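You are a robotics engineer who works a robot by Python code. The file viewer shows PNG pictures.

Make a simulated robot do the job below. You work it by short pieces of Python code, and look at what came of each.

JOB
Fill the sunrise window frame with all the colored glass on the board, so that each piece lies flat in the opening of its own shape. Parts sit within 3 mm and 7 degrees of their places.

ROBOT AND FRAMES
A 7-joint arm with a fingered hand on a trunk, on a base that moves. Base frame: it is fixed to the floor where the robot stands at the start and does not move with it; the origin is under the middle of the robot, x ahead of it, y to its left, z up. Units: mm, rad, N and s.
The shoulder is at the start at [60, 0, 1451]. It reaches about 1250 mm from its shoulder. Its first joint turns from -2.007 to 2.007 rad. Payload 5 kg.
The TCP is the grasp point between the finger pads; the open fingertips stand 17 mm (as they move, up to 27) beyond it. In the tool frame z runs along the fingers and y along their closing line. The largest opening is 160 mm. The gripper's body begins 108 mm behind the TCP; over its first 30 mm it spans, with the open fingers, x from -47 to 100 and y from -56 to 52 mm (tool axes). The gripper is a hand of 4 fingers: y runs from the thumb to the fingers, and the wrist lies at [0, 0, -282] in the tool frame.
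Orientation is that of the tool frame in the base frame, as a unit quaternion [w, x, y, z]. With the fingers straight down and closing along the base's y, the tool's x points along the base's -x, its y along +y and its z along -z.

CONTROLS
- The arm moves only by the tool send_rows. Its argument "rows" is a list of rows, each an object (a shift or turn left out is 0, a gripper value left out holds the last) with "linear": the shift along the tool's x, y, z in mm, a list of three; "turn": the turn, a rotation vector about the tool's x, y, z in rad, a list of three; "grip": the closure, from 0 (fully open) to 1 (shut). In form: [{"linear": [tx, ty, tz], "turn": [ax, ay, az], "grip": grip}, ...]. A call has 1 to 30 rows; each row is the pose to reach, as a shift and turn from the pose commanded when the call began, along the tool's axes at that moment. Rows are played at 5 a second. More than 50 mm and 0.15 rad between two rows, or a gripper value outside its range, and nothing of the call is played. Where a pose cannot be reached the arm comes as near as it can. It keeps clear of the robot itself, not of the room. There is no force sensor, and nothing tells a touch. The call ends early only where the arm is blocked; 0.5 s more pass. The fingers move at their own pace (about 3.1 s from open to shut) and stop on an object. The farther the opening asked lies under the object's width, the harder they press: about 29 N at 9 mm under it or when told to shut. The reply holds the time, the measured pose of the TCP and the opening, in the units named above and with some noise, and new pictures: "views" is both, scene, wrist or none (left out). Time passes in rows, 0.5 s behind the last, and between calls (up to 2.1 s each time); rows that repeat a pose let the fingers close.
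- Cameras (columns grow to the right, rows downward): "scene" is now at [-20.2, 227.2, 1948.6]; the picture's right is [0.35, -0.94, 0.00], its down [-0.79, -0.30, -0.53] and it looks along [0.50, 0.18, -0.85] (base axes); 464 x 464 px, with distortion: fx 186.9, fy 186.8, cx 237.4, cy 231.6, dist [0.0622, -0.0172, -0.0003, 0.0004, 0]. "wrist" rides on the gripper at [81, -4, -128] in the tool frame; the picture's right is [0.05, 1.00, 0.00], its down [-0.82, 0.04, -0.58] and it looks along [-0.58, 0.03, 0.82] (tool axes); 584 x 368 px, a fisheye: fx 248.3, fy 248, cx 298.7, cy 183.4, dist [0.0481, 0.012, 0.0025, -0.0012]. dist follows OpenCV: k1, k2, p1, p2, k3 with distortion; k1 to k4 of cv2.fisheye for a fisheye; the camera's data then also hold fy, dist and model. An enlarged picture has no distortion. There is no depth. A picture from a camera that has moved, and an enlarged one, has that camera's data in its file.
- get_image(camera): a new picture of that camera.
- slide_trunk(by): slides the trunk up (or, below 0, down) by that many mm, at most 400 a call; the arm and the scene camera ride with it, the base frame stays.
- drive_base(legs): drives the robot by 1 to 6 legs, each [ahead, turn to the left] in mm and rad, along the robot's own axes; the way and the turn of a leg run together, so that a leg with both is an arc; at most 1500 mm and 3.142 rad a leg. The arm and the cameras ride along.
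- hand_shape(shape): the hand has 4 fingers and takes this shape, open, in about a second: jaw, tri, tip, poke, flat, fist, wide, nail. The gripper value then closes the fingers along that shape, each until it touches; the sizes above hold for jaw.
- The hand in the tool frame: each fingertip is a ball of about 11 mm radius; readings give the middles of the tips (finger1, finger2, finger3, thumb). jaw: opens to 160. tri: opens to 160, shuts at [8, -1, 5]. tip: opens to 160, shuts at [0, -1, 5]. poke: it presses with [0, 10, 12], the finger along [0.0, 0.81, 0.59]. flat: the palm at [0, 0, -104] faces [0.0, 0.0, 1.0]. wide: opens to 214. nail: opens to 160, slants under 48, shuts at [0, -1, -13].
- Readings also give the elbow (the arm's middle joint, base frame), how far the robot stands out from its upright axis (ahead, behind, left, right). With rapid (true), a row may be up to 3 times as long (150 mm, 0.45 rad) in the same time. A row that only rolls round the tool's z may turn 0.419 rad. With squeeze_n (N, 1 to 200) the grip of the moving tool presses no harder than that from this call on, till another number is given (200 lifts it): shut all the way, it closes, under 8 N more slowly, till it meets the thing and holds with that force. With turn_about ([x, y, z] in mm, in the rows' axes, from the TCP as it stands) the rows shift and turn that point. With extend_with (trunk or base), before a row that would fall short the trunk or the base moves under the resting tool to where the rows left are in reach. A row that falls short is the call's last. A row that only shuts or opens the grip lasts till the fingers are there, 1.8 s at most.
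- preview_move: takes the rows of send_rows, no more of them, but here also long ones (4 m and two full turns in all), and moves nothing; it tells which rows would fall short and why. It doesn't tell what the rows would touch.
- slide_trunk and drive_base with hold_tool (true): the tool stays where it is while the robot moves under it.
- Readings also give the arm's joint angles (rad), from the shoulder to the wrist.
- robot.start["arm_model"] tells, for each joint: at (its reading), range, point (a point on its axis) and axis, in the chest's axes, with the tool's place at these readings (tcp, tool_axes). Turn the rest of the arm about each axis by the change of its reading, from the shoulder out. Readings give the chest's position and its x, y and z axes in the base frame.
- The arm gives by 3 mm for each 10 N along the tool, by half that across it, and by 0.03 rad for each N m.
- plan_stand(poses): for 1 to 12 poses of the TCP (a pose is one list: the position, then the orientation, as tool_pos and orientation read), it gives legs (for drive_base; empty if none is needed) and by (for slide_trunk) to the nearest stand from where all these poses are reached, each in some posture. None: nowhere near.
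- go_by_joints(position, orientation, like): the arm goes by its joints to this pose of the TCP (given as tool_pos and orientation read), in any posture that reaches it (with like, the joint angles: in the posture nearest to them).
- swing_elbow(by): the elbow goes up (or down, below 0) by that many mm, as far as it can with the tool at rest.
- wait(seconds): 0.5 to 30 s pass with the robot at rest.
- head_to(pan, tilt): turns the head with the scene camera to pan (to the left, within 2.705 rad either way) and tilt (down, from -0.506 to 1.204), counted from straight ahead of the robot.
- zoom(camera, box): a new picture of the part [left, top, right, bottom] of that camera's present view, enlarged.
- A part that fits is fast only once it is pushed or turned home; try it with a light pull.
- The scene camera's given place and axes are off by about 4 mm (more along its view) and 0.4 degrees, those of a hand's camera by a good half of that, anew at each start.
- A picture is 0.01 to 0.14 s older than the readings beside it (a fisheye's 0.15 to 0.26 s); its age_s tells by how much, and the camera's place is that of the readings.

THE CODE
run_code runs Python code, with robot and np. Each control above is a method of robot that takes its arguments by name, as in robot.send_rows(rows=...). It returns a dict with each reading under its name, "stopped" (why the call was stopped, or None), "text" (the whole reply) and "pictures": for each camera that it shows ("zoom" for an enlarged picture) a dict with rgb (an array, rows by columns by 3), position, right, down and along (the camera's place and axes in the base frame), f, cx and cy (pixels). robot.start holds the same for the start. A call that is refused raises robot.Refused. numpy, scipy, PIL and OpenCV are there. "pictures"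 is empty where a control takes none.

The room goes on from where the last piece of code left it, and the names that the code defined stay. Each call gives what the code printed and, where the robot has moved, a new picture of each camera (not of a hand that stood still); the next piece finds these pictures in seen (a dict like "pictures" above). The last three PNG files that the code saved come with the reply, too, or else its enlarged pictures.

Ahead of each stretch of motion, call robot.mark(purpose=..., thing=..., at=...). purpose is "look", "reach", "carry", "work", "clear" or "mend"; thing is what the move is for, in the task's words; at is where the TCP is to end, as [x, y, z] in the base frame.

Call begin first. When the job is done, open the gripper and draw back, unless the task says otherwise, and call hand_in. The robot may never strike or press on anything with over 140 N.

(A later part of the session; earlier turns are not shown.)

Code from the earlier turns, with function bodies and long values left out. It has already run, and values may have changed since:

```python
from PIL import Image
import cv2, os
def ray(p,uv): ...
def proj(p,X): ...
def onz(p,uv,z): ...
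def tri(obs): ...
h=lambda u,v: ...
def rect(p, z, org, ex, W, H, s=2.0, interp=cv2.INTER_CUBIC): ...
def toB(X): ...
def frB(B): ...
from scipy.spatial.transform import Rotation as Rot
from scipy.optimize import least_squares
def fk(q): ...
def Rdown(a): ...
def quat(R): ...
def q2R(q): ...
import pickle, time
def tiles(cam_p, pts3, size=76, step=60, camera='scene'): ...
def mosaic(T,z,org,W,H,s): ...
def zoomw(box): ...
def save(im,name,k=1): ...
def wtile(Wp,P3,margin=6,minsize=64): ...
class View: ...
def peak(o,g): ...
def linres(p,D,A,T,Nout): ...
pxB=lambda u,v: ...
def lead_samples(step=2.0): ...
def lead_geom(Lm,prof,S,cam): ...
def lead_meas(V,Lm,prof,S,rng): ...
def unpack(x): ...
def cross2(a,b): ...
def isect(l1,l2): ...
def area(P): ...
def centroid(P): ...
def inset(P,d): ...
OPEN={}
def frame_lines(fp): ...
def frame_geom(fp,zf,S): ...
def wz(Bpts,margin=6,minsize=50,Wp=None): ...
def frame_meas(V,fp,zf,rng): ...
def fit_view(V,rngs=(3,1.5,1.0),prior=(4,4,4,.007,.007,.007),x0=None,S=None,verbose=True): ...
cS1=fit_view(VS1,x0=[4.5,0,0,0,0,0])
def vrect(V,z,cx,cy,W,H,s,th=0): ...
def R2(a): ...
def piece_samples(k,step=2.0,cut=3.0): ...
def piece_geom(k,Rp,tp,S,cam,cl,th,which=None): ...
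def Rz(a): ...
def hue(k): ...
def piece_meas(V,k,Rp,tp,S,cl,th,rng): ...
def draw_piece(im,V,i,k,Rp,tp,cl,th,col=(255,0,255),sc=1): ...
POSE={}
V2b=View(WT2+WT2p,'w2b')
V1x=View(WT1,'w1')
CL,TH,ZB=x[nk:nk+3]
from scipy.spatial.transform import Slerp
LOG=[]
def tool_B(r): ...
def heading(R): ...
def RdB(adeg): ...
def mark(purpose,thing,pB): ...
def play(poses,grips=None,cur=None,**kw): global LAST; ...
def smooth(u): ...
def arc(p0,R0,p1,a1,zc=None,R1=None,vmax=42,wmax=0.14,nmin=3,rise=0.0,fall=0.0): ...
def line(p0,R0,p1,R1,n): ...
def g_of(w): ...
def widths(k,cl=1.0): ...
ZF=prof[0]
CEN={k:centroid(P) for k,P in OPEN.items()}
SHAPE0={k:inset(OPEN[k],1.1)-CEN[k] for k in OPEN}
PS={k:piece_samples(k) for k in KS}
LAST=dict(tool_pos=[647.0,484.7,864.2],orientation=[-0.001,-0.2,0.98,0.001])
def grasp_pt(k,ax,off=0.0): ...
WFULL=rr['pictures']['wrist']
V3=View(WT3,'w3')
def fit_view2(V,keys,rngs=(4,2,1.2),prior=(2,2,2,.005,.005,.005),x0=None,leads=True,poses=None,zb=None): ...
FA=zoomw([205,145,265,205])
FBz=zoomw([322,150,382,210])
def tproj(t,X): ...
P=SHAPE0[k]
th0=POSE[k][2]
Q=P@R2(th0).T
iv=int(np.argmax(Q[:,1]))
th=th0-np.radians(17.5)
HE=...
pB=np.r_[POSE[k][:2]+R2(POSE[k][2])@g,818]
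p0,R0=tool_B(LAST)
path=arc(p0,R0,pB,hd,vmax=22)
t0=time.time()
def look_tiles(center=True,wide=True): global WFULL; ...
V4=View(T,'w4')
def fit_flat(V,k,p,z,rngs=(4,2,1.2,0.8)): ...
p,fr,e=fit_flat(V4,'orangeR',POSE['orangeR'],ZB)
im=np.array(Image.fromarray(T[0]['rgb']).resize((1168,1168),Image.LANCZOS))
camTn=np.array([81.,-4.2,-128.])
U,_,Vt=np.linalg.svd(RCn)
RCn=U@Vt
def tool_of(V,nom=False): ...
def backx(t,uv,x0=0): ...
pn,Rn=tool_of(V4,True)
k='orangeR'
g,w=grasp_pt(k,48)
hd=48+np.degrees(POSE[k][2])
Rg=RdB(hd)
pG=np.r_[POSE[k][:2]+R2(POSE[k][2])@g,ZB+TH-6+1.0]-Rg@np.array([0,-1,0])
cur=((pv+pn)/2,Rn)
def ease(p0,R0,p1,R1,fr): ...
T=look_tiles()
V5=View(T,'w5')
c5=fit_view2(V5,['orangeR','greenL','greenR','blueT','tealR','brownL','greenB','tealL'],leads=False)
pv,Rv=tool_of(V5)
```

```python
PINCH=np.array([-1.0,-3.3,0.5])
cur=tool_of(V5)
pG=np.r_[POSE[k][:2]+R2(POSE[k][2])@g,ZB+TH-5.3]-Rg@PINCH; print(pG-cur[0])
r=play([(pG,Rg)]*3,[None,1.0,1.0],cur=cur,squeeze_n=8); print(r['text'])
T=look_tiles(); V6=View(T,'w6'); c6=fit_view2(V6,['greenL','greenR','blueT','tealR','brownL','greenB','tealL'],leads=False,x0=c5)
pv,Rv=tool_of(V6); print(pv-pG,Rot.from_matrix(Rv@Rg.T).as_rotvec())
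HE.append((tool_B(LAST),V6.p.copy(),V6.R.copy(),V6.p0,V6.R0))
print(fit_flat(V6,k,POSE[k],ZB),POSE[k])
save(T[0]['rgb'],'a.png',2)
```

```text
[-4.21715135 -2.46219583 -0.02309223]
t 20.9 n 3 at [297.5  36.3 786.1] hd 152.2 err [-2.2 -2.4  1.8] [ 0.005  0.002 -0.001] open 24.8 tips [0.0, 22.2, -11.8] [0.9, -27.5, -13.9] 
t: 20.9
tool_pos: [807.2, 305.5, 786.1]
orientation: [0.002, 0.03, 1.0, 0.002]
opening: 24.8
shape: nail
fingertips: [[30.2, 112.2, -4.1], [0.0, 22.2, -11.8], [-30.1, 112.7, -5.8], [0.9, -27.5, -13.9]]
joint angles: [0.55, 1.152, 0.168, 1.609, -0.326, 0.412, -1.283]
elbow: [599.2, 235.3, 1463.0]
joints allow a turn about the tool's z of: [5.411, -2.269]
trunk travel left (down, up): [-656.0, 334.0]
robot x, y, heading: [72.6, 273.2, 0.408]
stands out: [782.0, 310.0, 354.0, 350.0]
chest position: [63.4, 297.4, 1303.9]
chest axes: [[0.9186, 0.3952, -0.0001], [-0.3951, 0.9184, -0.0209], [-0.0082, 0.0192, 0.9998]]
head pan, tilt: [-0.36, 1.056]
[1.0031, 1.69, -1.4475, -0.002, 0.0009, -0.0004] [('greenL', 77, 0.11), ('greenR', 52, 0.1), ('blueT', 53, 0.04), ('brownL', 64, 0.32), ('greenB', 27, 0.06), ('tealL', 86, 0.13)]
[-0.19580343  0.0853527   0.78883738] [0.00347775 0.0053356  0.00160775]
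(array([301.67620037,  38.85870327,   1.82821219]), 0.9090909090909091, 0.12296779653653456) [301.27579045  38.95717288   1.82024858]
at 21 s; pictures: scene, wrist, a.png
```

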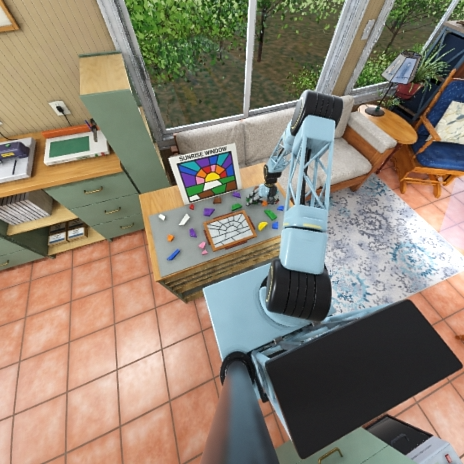

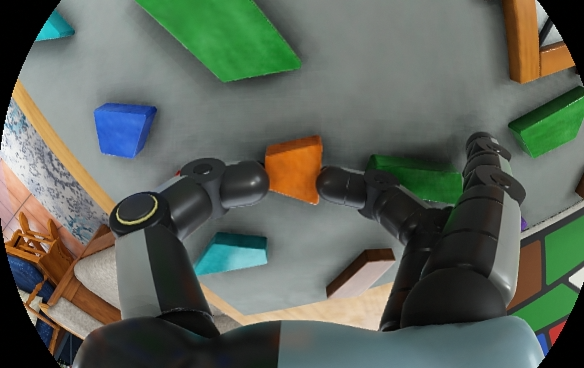

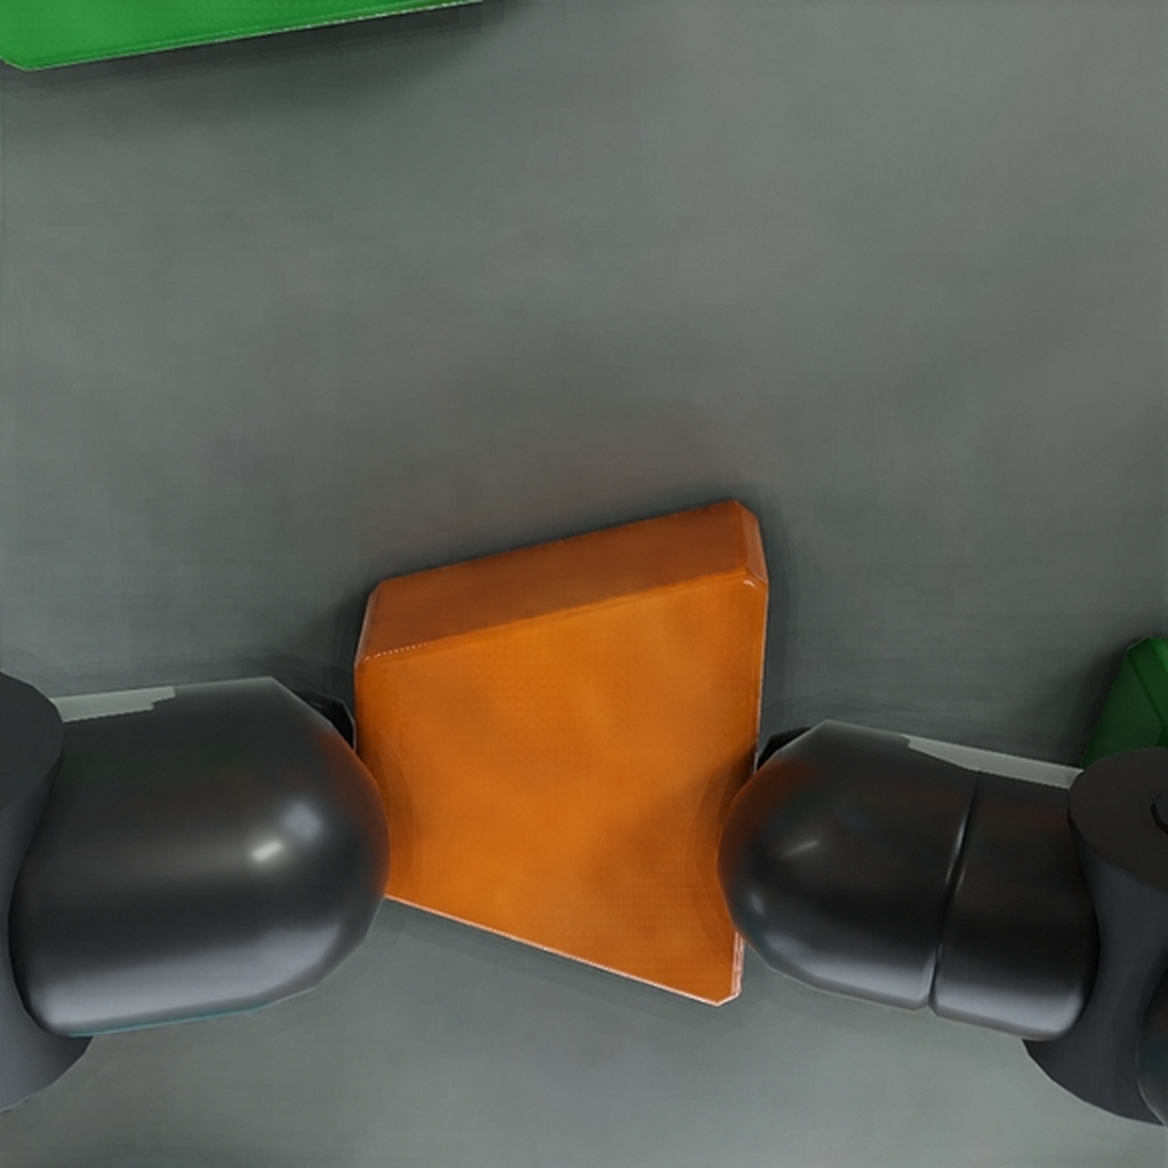

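```python
pf,_,_=fit_flat(V6,k,POSE[k],ZB); cur=tool_of(V6)
HOLD=(cur[1].T@Rz(pf[2]),cur[1].T@(np.r_[pf[:2],ZB]-cur[0])); print(HOLD[1])
mark('carry','orange glass piece',[*CEN[k],789])
r=play([(cur[0]+[0,0,d],cur[1]) for d in [5,13,22,30,34]],cur=cur); print(r['fingertips'])
def fit_hold(V,k,H0,rngs=(3,1.5,1.0),tops=True,prior=(3,3,3,.1,.1,.1)):
    """6-DoF pose of the held piece in the (camera-derived) tool frame"""
    pt,Rt=tool_of(V); x=np.zeros(6); S=PS[k]; cz=np.array([0,0,TH-4])
    def pose(x):
        dR=Rot.from_rotvec(x[3:]).as_matrix(); Rh=dR@H0[0]; th_=H0[1]+H0[0]@cz-Rh@cz+x[:3]
        return Rh,th_
    for rng in rngs:
        Rh,th_=pose(x); idx,D=piece_meas(V,k,Rt@Rh,pt+Rt@th_,S,CL,TH,rng)
        if len(idx)<10: return None
        def rs(x):
            Rh,th_=pose(x); return np.r_[linres(V.p,D@V.R,*piece_geom(k,Rt@Rh,pt+Rt@th_,S[idx],V.p,CL,TH)[:3])/0.15,x/np.array(prior)]
        s=least_squares(rs,x,loss='cauchy' if rng<2.5 else 'soft_l1',x_scale=np.array(prior)); x=s.x
    C=np.linalg.inv(s.jac.T@s.jac)
    print('hold: d',np.round(x,3),'sd',np.round(np.sqrt(np.diag(C)),3),len(idx),'/',len(S),'res',round(float(np.median(np.abs(s.fun[:-6])))*0.15,3))
    return pose(x)
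T=look_tiles(wide=False); V7=View(T,'w7'); H1=fit_hold(V7,k,HOLD)
pt,Rt=tool_of(V7); im=np.array(Image.fromarray(T[0]['rgb']).resize((1168,1168),Image.LANCZOS)); draw_piece(im,V7,0,k,Rt@H1[0],pt+Rt@H1[1],CL,TH,sc=2); save(im,'a.png')
```

```text
[-1.10597615 -2.01485852  8.85572622]
t 22.4 n 5 at [299.2  35.  820.9] hd 152.4 err [-0.3 -3.8  1.8] [ 0.005 -0.003 -0.001] open 23.6 tips [0.8, 22.0, -10.6] [-0.2, -27.0, -12.8] 
[[31.0, 95.5, 5.0], [0.8, 22.0, -10.6], [-30.5, 97.9, 4.4], [-0.2, -27.0, -12.8]]
hold: d [-0.187  0.245  0.924  0.034 -0.044  0.009] sd [0.176 0.05  0.339 0.012 0.016 0.004] 50 / 55 res 0.059
at 22 s; pictures: scene, wrist, a.png
```

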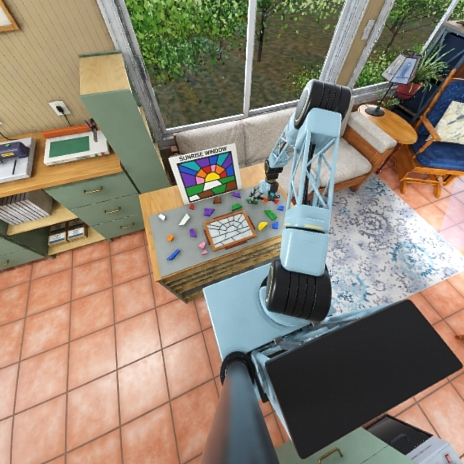

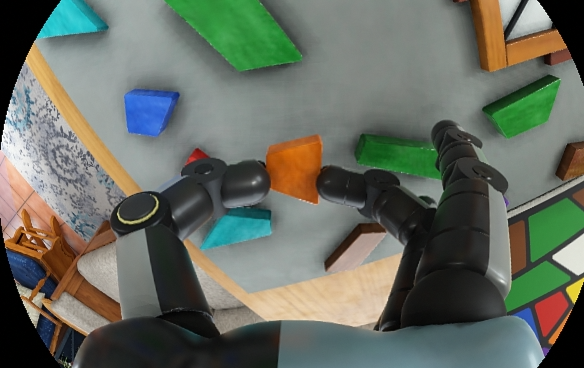

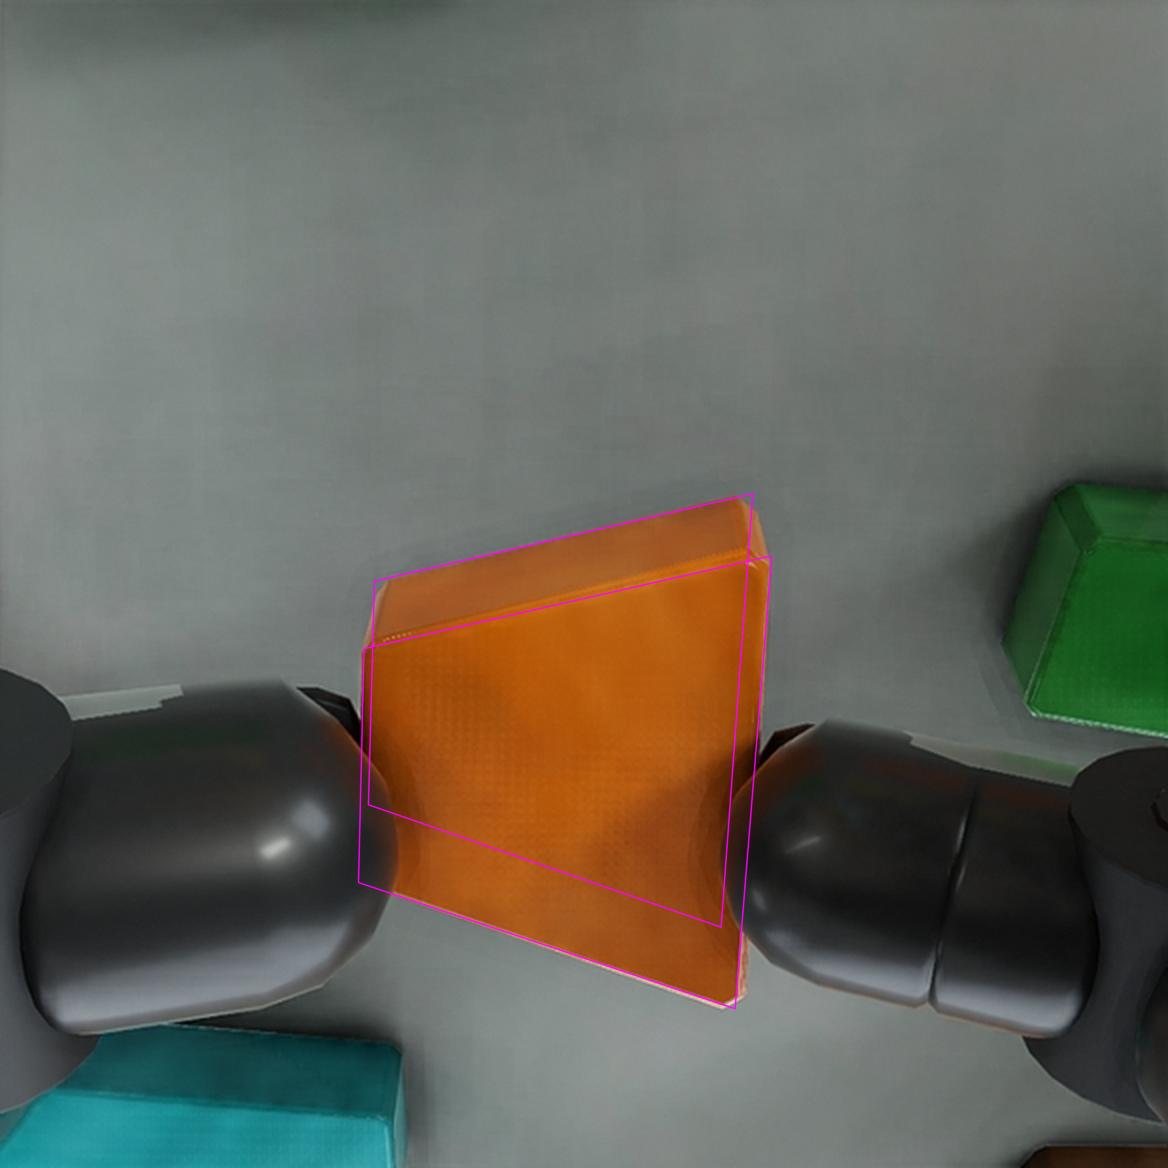

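```python
print([(l[1]['t'],l[1]['fingertips'][0]) for l in LOG])
HOLD=H1
def place_pose(k,H,dz,level=True):
    """tool pose that puts the held piece over its opening, underside dz above the frame's floor"""
    if level: Rt=H[0].T
    else:
        Rt=RdB(0); M=Rt@H[0]; Rt=Rz(-np.arctan2(M[1,0]-M[0,1],M[0,0]+M[1,1]))@Rt
    return np.r_[CEN[k],ZF+dz]-Rt@H[1],Rt
pP,RP=place_pose(k,HOLD,32,level=False); print(pP,heading(RP))
c7=fit_view2(V7,['orangeR'][:0]+['greenR'],leads=False,x0=[1,2.5,0,0,0,0]) if False else None
cur=(tool_of(V6)[0]+[0,0,34],tool_of(V6)[1])
path=arc(*cur,pP,heading(RP)); path+= [path[-1]]*0
print(len(path),[round(float(np.linalg.norm(a[0]-b[0])),1) for a,b in zip(path,path[1:])])
r=play(path,[g_of(22)]*len(path),cur=cur,squeeze_n=200); print(r['fingertips'])
```

```text
[(16.3, [29.8, 121.8, -12.0]), (17.7, [29.7, 124.2, -15.1]), (19.0, [29.7, 124.2, -15.1]), (20.9, [30.2, 112.2, -4.1]), (22.4, [31.0, 95.5, 5.0])]
[ 60.68894206 -43.4621947  821.98656379] 48.14995165982536
17 [7.6, 12.7, 17.6, 19.0, 19.0, 19.0, 19.0, 19.0, 19.0, 19.0, 19.0, 19.0, 17.6, 12.7, 7.6, 2.5]
t 26.3 n 17 at [ 58.7 -45.2 822.4] hd 48.4 err [-2.  -1.7  0.4] [ 0.003 -0.004  0.005] open 23.9 tips [0.8, 22.0, -10.6] [-0.5, -27.3, -14.7] 
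[[30.0, 94.9, 4.5], [0.8, 22.0, -10.6], [-29.8, 94.4, 5.6], [-0.5, -27.3, -14.7]]
at 26 s; pictures: scene, wrist
```

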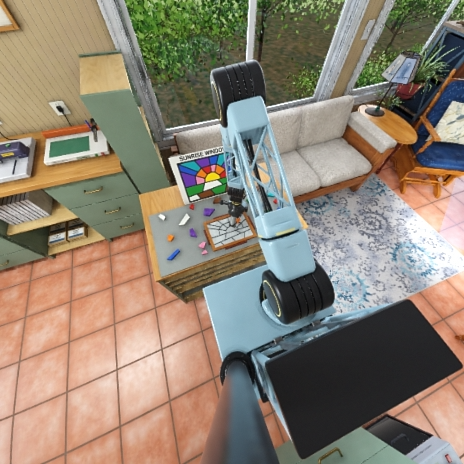

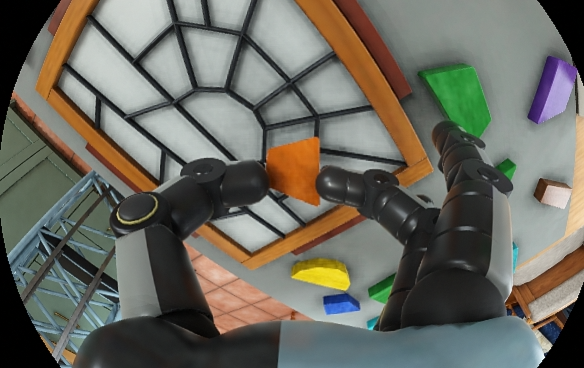

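```python
print(LAST['text'])
T=look_tiles(); V8=View(T,'w8'); c8=fit_view2(V8,['greenB','purpleT','brownL'],leads=True,x0=[1,2,0,0,0,0])
HE.append((tool_B(LAST),V8.p.copy(),V8.R.copy(),V8.p0,V8.R0))
H2=fit_hold(V8,k,HOLD,rngs=(4,3,1.5,1.0),prior=(3,3,3,.2,.3,.1))
pt,Rt=tool_of(V8); print(pt-pP,Rot.from_matrix(Rt@RP.T).as_rotvec())
im=np.array(Image.fromarray(T[0]['rgb']).resize((1168,1168),Image.LANCZOS)); draw_piece(im,V8,0,k,Rt@H2[0],pt+Rt@H2[1],CL,TH,sc=2); save(im,'a.png')
print(np.round(Rot.from_matrix(Rt@H2[0]).as_rotvec(),3),pt+Rt@H2[1],CEN[k])
```

```text
t: 26.3
tool_pos: [634.6, 489.5, 822.4]
orientation: [0.002, 0.805, 0.593, 0.001]
opening: 23.9
shape: nail
fingertips: [[30.0, 94.9, 4.5], [0.8, 22.0, -10.6], [-29.8, 94.4, 5.6], [-0.5, -27.3, -14.7]]
joint angles: [0.005, 0.967, -0.089, 2.035, 0.569, 0.166, 0.089]
elbow: [533.5, 464.3, 1548.8]
joints allow a turn about the tool's z of: [3.491, -4.887]
trunk travel left (down, up): [-656.0, 334.0]
robot x, y, heading: [72.6, 273.2, 0.408]
stands out: [710.0, 310.0, 354.0, 350.0]
chest position: [63.3, 297.8, 1303.8]
chest axes: [[0.9186, 0.3952, -0.0001], [-0.3952, 0.9184, -0.0212], [-0.0083, 0.0195, 0.9998]]
head pan, tilt: [-0.36, 1.056]
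[3.9684, 4.0261, -5.2526, -0.0042, 0.0064, -0.0018] [('greenB', 41, 0.06), ('leads', 227, 0.14)]
hold: d [-2.447  0.052  1.793 -0.122  0.025 -0.048] sd [0.51  0.129 1.443 0.021 0.045 0.021] 53 / 55 res 0.281
[ 0.20595841  1.81350433 -5.22085419] [-0.00267905  0.00506672  0.00141147]
[ 0.047 -0.065  0.047] [ 63.1309816  -44.9609444  805.22175796] [ 60.56006554 -46.12403678]
at 26 s; pictures: a.png
```

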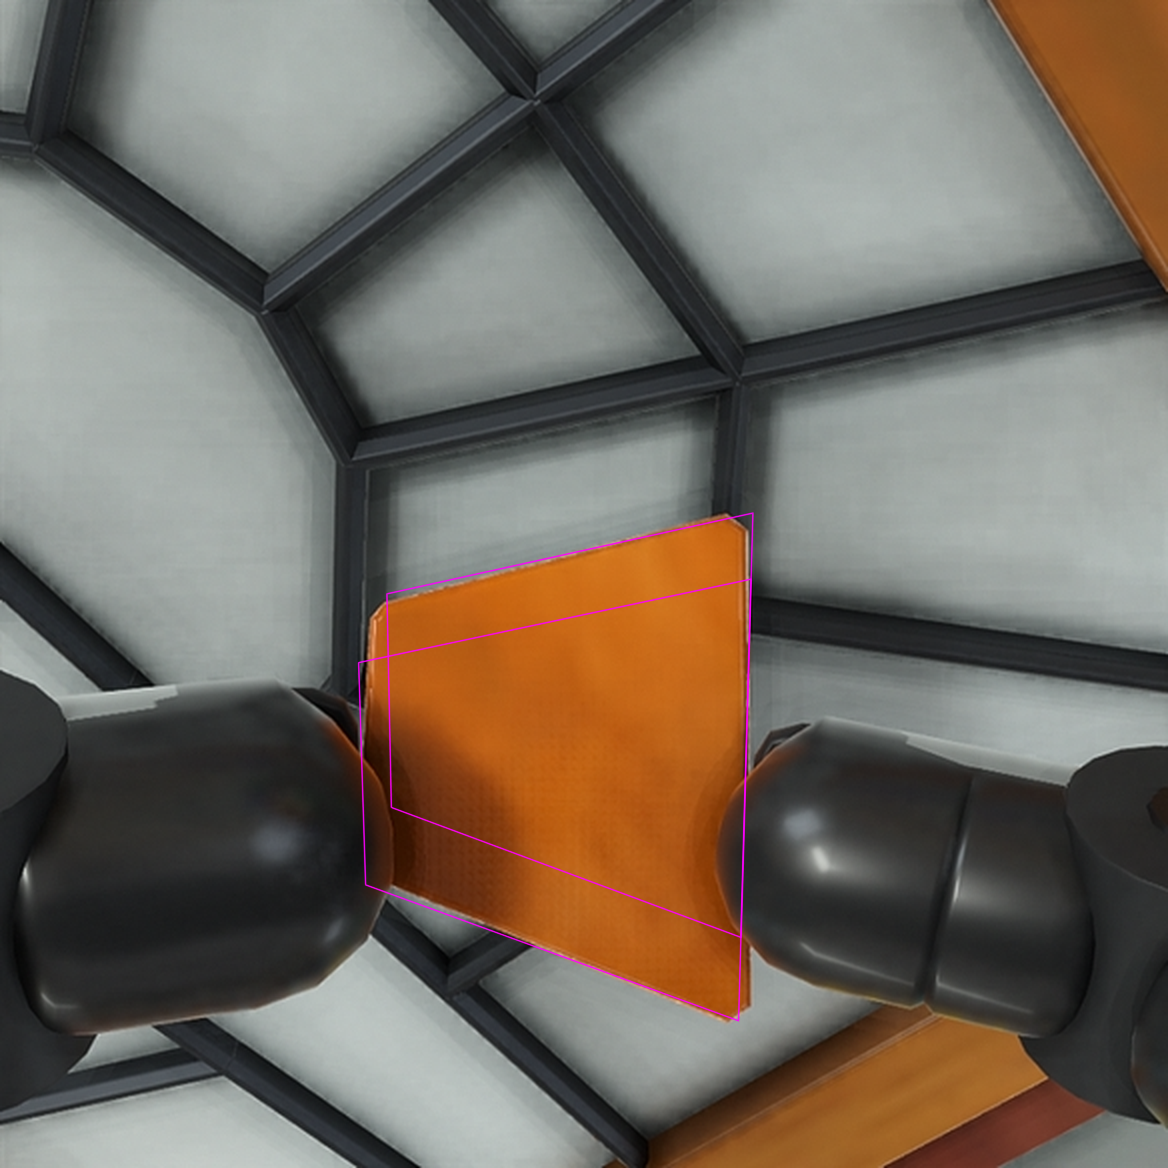

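```python
def rot_hold(H,ang,piv=None):
    piv=PINCH if piv is None else piv; dR=Rot.from_rotvec([0,ang,0]).as_matrix(); return dR@H[0],piv+dR@(H[1]-piv)
for ang in [-0.25,-0.4,-0.55]:
    print(ang); H2=fit_hold(V8,k,rot_hold(HOLD,ang),rngs=(3,1.5,1.0),prior=(1.5,1.5,1.5,.1,.3,.1))
    pt,Rt=tool_of(V8); print(np.round(Rot.from_matrix(H2[0]@HOLD[0].T).as_rotvec(),3),H2[1])
for x0 in [[3,3,-3,0,0,0],[4,4,-5,0,0,0],[0,0,0,0,0,0],[2,4,0,0,0,0]]:
    c8=fit_view2(V8,['greenB','purpleT','brownL','sun','blueR'],leads=True,x0=x0,rngs=(4,2,2,1.2),prior=(4,4,4,.01,.01,.01))
pt,Rt=tool_of(V8)
def draw_leads(im,V,i,sc=1):
    for kk,P in OPEN.items():
        X=np.c_[P,np.full(len(P),ZF)]
        if ((X-V.p)@V.R[2]).min()>20: cv2.polylines(im,[np.int32(((V.px(i,X)+.5)*sc-.5)*16)],True,(255,0,0),1,cv2.LINE_AA,4)
im=np.array(Image.fromarray(T[0]['rgb']).resize((1168,1168),Image.LANCZOS)); draw_leads(im,V8,0,2); draw_piece(im,V8,0,k,Rt@H2[0],pt+Rt@H2[1],CL,TH,sc=2); save(im,'a.png')
im=np.array(Image.fromarray(T[1]['rgb']).resize((1168,1168),Image.LANCZOS)); draw_leads(im,V8,1,2); save(im,'b.png')
SF=robot.get_image(camera='scene')['pictures']['scene']; uv=proj(SF,frB([pt]))[0]
b=robot.zoom(camera='scene',box=[int(uv[0]-25),int(uv[1]-30),int(uv[0]+25),int(uv[1]+20)])['pictures']['zoom']; save(b['rgb'],'c.png',2)
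```

```text
-0.25
hold: d [-0.023 -0.323  1.488 -0.004 -0.167 -0.027] sd [1.002 0.268 1.157 0.078 0.118 0.039] 53 / 55 res 0.173
[-0.007 -0.417 -0.026] [-5.35906519 -2.27279919 10.25237445]
-0.4
hold: d [ 0.458 -0.341  0.748  0.011 -0.021 -0.024] sd [1.399 0.865 1.656 0.    0.264 0.056] 52 / 55 res 0.244
[ 0.006 -0.421 -0.026] [-4.94866313 -2.40645928  9.43255294]
-0.55
hold: d [-0.358 -0.305  1.48   0.038 -0.054 -0.008] sd [0.512 0.216 0.795 0.075 0.    0.049] 50 / 55 res 0.121
[ 0.035 -0.604 -0.018] [-7.17178932 -2.6050497   9.22764338]
[2.0399, 3.3655, -1.6435, 0.0088, -0.0025, 0.0046] [('greenB', 55, 0.22), ('sun', 70, 0.13), ('blueR', 65, 0.15), ('leads', 239, 0.05)]
[2.0399, 3.3653, -1.6431, 0.0088, -0.0025, 0.0046] [('greenB', 55, 0.22), ('sun', 70, 0.14), ('blueR', 65, 0.15), ('leads', 239, 0.05)]
[2.0402, 3.3656, -1.6439, 0.0088, -0.0025, 0.0046] [('greenB', 55, 0.21), ('sun', 70, 0.14), ('blueR', 65, 0.15), ('leads', 239, 0.05)]
[2.04, 3.3656, -1.6436, 0.0088, -0.0025, 0.0046] [('greenB', 55, 0.21), ('sun', 70, 0.14), ('blueR', 65, 0.15), ('leads', 239, 0.05)]
at 26 s; pictures: a.png, b.png, c.png
```

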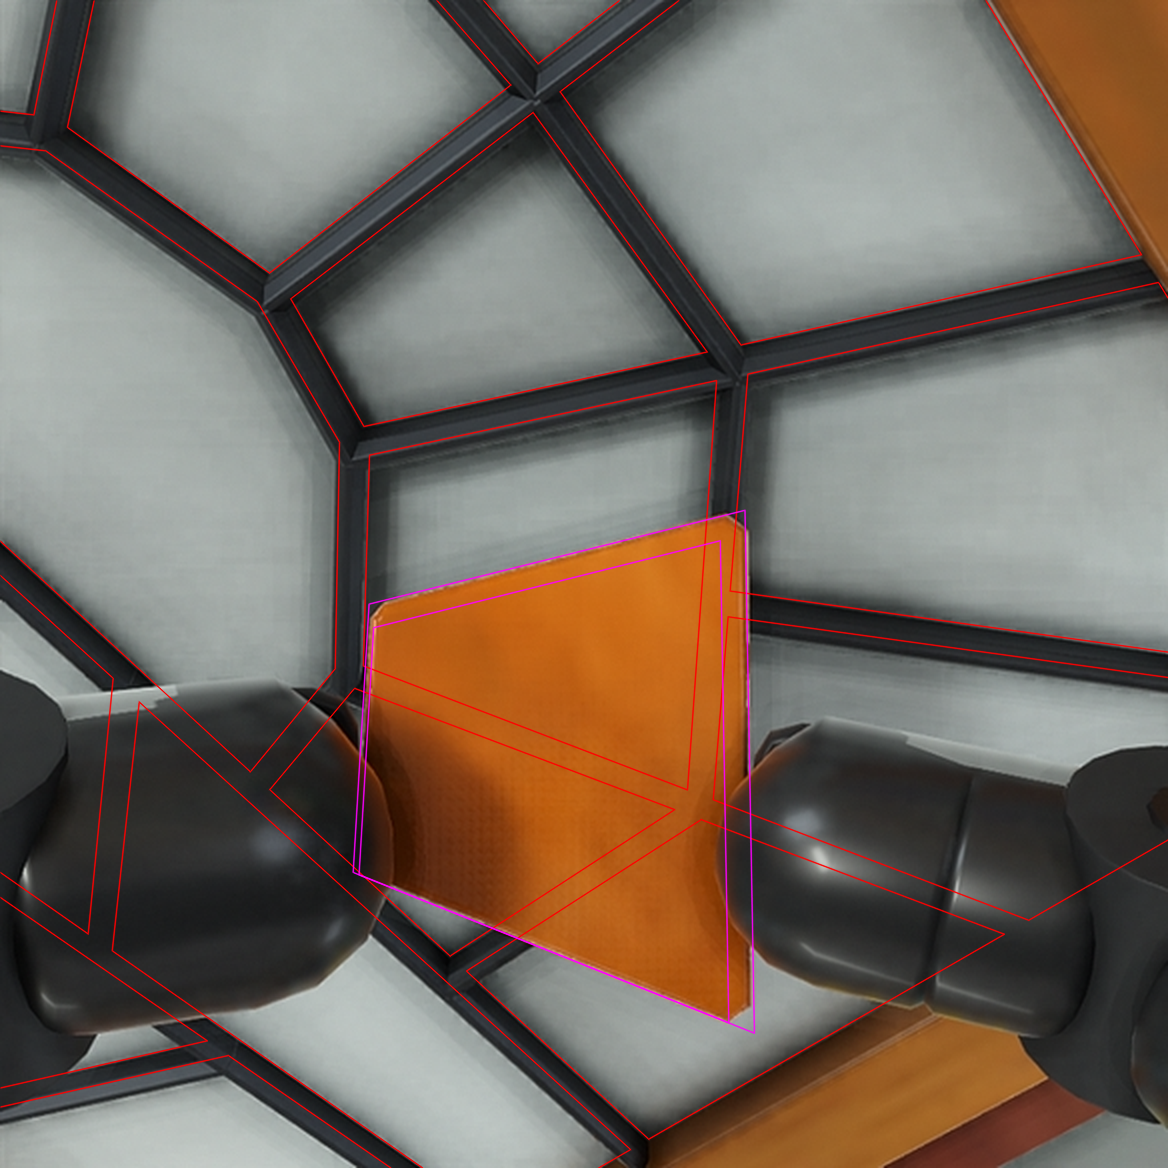

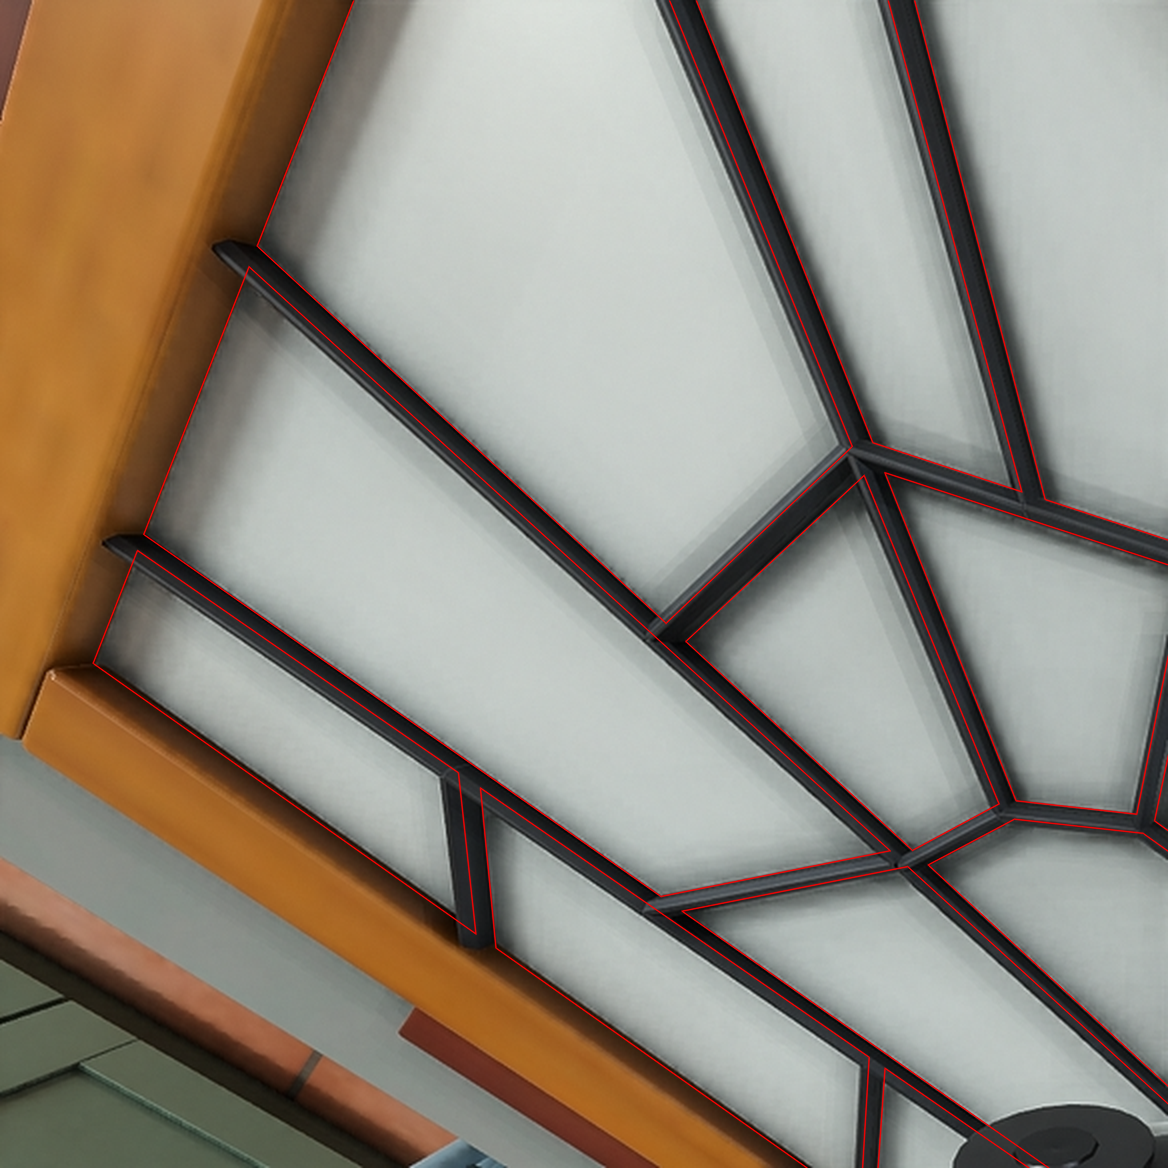

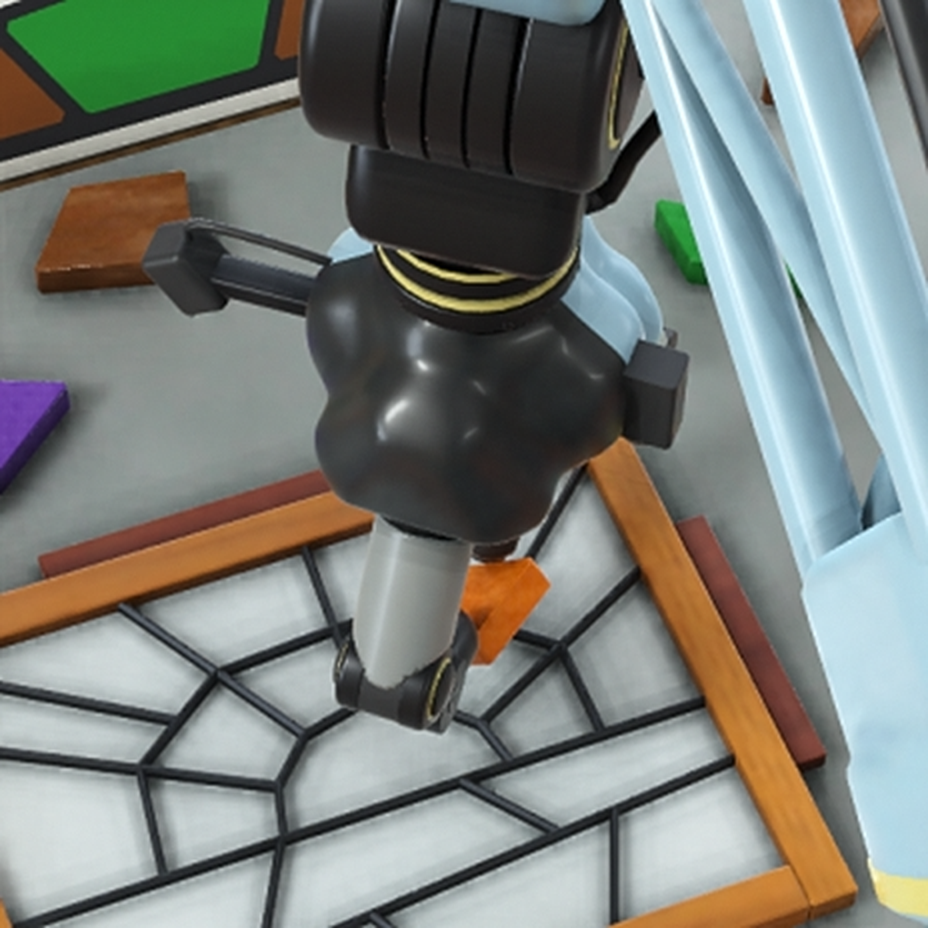

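```python
VS2=View([b],'s2'); cS2=fit_view(VS2,x0=cS1,rngs=(5,3,1.5,1.0))
def fit6(views,k,Rp,tp,rngs=(3,2,1.2,1.0),prior=(3,3,3,.2,.2,.2),verbose=True):
    S=PS[k]; cz=np.array([0,0,TH/2]); x=np.zeros(6)
    def pose(x):
        R=Rot.from_rotvec(x[3:]).as_matrix()@Rp; return R,tp+Rp@cz-R@cz+x[:3]
    for rng in rngs:
        M=[(V,sg)+piece_meas(V,k,*pose(x),S,CL,TH,rng) for V,sg in views]; M=[m for m in M if len(m[2])>3]
        if not M: return None
        def rs(x):
            R,t=pose(x); return np.concatenate([linres(V.p,D@V.R,*piece_geom(k,R,t,S[idx],V.p,CL,TH)[:3])/sg for V,sg,idx,D in M]+[x/np.array(prior)])
        s=least_squares(rs,x,loss='cauchy' if rng<2.5 else 'soft_l1',x_scale=np.array(prior)); x=s.x
    R,t=pose(x)
    if verbose: print('fit6',k,np.round(t,2),'rot',np.round(Rot.from_matrix(R).as_rotvec(),3),[len(m[2]) for m in M],'/',len(S),'res',round(float(np.median(np.abs(s.fun[:-6]))),2),'cost',round(s.cost,1))
    return R,t
sols=[]
for ang in [-0.4,-0.5,-0.6,-0.7]:
    Hh=rot_hold(HOLD,ang); sols.append(fit6([(V8,0.15),(VS2,0.3)],k,Rt@Hh[0],pt+Rt@Hh[1]))
Rp,tp=sols[2]
im=np.array(Image.fromarray(T[0]['rgb']).resize((1168,1168),Image.LANCZOS)); draw_piece(im,V8,0,k,Rp,tp,CL,TH,sc=2); save(im[450:1100,250:900],'a.png',1.5)
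im=np.array(Image.fromarray(b['rgb']).resize((464*6,464*6),Image.LANCZOS)); draw_piece(im,VS2,0,k,Rp,tp,CL,TH,sc=6); draw_leads(im,VS2,0,6); save(im[1500:2300,1150:1950],'b.png')
```

```text
s2 875 0.098 [0.0906, 6.148, 7.4623, -0.004, -0.0032, -0.0019]
fit6 orangeR [ 65.05 -46.54 808.26] rot [-0.36  -0.422  0.031] [52, 31] / 55 res 0.4 cost 33.1
fit6 orangeR [ 65.05 -46.55 808.27] rot [-0.361 -0.422  0.031] [52, 31] / 55 res 0.4 cost 32.6
fit6 orangeR [ 65.06 -46.56 808.27] rot [-0.362 -0.423  0.031] [52, 31] / 55 res 0.39 cost 33.0
fit6 orangeR [ 65.07 -46.57 808.27] rot [-0.362 -0.423  0.031] [52, 31] / 55 res 0.38 cost 33.3
at 26 s; pictures: a.png, b.png
```

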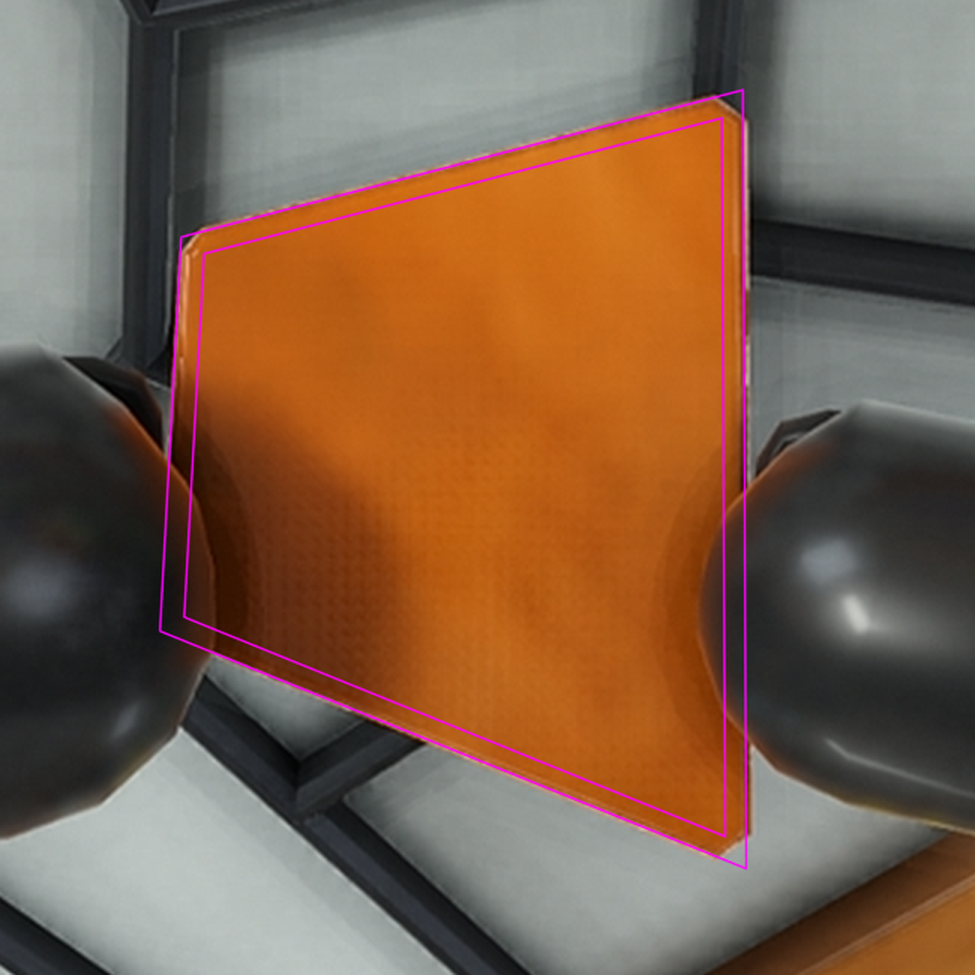

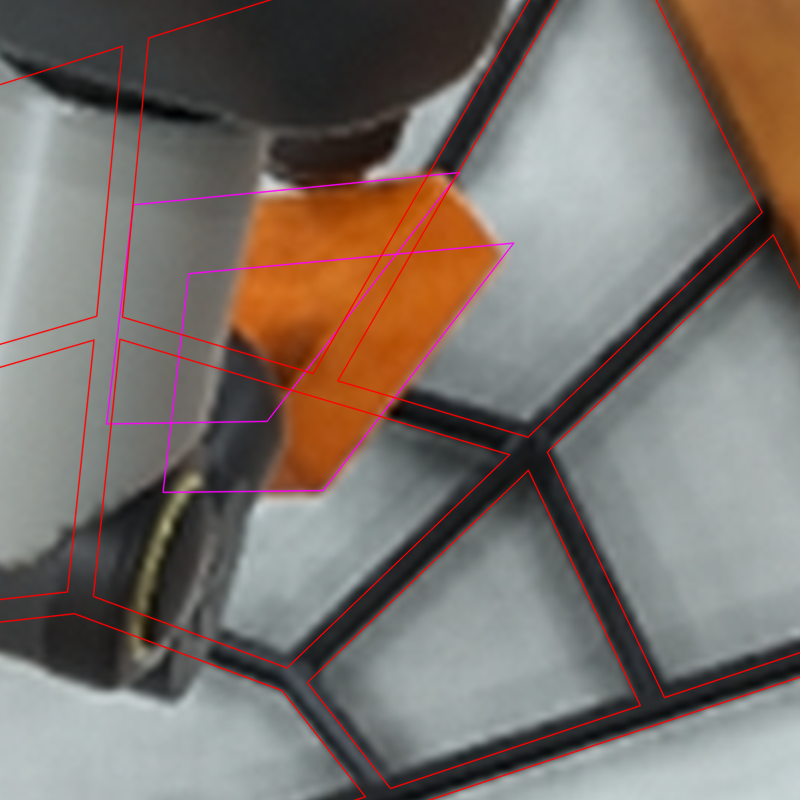

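```python
pt,Rt=tool_of(V8); HOLD2=(Rt.T@Rp,Rt.T@(tp-pt)); print(pt,heading(Rt),HOLD2[1])
P=inset(OPEN[k],1.1)-CEN[k]
for z in [0,TH]:
    X=np.c_[P,np.full(4,z)]@Rp.T+tp; print(np.round(X,1).tolist(),'tool',np.round((X-pt)@Rt,1).tolist())
print('final',np.round(P+CEN[k],1).tolist())
# the line that did not move between the level and the tilted hold
dR=HOLD2[0]@HOLD[0].T; dt=HOLD2[1]-dR@HOLD[1]; ax=Rot.from_matrix(dR).as_rotvec(); print(ax)
A=(np.eye(3)-dR)[:,[0,2]]; print('pivot x,z',np.linalg.lstsq(A,dt,rcond=None)[0])
print('COM tool',HOLD2[1]+HOLD2[0]@[0,0,TH/2],HOLD[1]+HOLD[0]@[0,0,TH/2])
print([np.round(pt+Rt@np.array(t),1) for t in LAST['fingertips']])
# hand-eye from views so far
HE[-1]=(HE[-1][0],V8.p.copy(),V8.R.copy(),V8.p0,V8.R0)
for (p,R),pc,Rc,pn,Rn in HE:
    Rv=Rc.T@RCn; pv=pc-Rv@camTn; Rn_=Rn.T@RCn; pn_=pn-Rn_@camTn
    print(round(heading(R)),np.round(pv-p,1),np.round(pv-pn_,1),np.round(Rot.from_matrix(Rv@R.T).as_rotvec(),4))
```

```text
[ 60.4258445  -40.23936218 820.28569793] 48.59382505594514 [-7.70650068 -1.80113276 11.96867029]
[[60.0, -24.1, 796.9], [45.4, -53.3, 801.5], [59.3, -66.4, 813.4], [89.8, -47.6, 820.5]] tool [[10.9, 11.6, 23.5], [2.6, -20.0, 18.6], [-16.5, -20.4, 6.6], [-26.8, 13.9, -0.2]]
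[[54.7, -19.7, 807.9], [40.1, -49.0, 812.5], [54.1, -62.1, 824.3], [84.5, -43.2, 831.4]] tool [[17.8, 11.5, 12.6], [9.4, -20.1, 7.7], [-9.7, -20.5, -4.3], [-20.0, 13.8, -11.1]]
final [[53.8, -21.4], [39.2, -51.0], [55.3, -66.7], [87.8, -50.2]]
[-0.03892693 -0.51654194 -0.03735005]
pivot x,z [-8.72121232 -0.39319053]
COM tool [-4.2857305  -1.85054575  6.51322621] [-1.40327483 -1.81089957  3.33656919]
[array([100.7,  50.8, 816.9]), array([ 74.3, -23.3, 831.1]), array([145.2,  10.9, 815.5]), array([ 42.7, -61.2, 834.7])]
179 [ 1.1 -0.6  0.5] [0.1 0.1 0.1] [ 0.0007 -0.0007  0.0003]
179 [ 0.7 -0.1 -1. ] [-0.5 -0.3  0.1] [ 0.002  -0.0014  0.0006]
168 [-0.2  1.2 -0.1] [ 0.8  0.9 -0.2] [0.0002 0.0005 0.0008]
151 [-0.4  1.9 -1.8] [-0.5  1.8 -1.2] [-0.0052  0.0019  0.0112]
152 [0.6 3.5 0.2] [1.2 4.  0.7] [-0.0051  0.0023  0.0024]
152 [ 2.   2.5 -1. ] [ 0.9  1.4 -1.6] [-0.0019  0.0035  0.0025]
48 [ 1.7  5.  -2.1] [ 2.6  4.8 -1.9] [ 0.0075 -0.0003  0.0029]
at 26 s; pictures: none, as the robot has not moved
```

```python
cur=tool_of(V8); p1=cur[0]+[-4.5,1.1,-15.0]; R1=Rz(-0.02)@cur[1]
mark('carry','orange glass piece',p1)
r=play(ease(*cur,p1,R1,[.35,.7,.92,1.0]),cur=cur); print(r['fingertips'])
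r=play([(p1,R1)]*4,cur=(p1,R1),squeeze_n=3); print(r['fingertips'])
T=look_tiles(); V9=View(T,'w9'); c9=fit_view2(V9,['greenB','sun','blueR'],leads=True,x0=c8,rngs=(4,2,2,1.2),prior=(4,4,4,.01,.01,.01))
HE.append((tool_B(LAST),V9.p.copy(),V9.R.copy(),V9.p0,V9.R0))
pt,Rt=tool_of(V9); print(pt-p1,Rot.from_matrix(Rt@R1.T).as_rotvec())
Rp,tp=fit6([(V9,0.15)],k,Rt@HOLD2[0],pt+Rt@HOLD2[1],prior=(1,1,1,.05,.05,.05))
print(np.round(np.c_[P,np.zeros(4)]@Rp.T+tp,1).tolist())
im=np.array(Image.fromarray(T[0]['rgb']).resize((1168,1168),Image.LANCZOS)); draw_leads(im,V9,0,2); draw_piece(im,V9,0,k,Rp,tp,CL,TH,sc=2); save(im,'a.png')
```

```text
t 27.4 n 4 at [ 55.2 -44.8 806.2] hd 47.0 err [-0.7 -5.7  0.9] [-0.009 -0.004 -0.007] open 23.7 tips [-0.1, 21.5, -11.1] [-0.5, -27.3, -14.7] 
[[30.0, 94.9, 4.5], [-0.1, 21.5, -11.1], [-29.8, 94.4, 5.6], [-0.5, -27.3, -14.7]]
t 28.5 n 4 at [ 55.2 -44.8 806.5] hd 47.0 err [-0.7 -5.7  1.2] [-0.009 -0.004 -0.007] open 23.7 tips [-0.1, 21.1, -11.2] [0.1, -27.1, -13.4] 
[[30.2, 108.1, -1.2], [-0.1, 21.1, -11.2], [-30.7, 106.9, -1.1], [0.1, -27.1, -13.4]]
[1.3384, 4.3301, -0.91, 0.0035, -0.001, -0.0006] [('greenB', 50, 0.12), ('sun', 70, 0.16), ('blueR', 65, 0.17), ('leads', 226, 0.07)]
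[ 0.33791145 -0.63066071 -0.06601516] [-0.00192707 -0.00321321 -0.00706668]
fit6 orangeR [ 60.63 -46.02 793.73] rot [-0.361 -0.44   0.002] [52] / 55 res 0.18 cost 18.1
[[56.3, -23.4, 782.4], [40.9, -52.3, 786.5], [54.3, -65.7, 798.6], [85.0, -47.7, 806.5]]
at 29 s; pictures: scene, wrist, a.png
```

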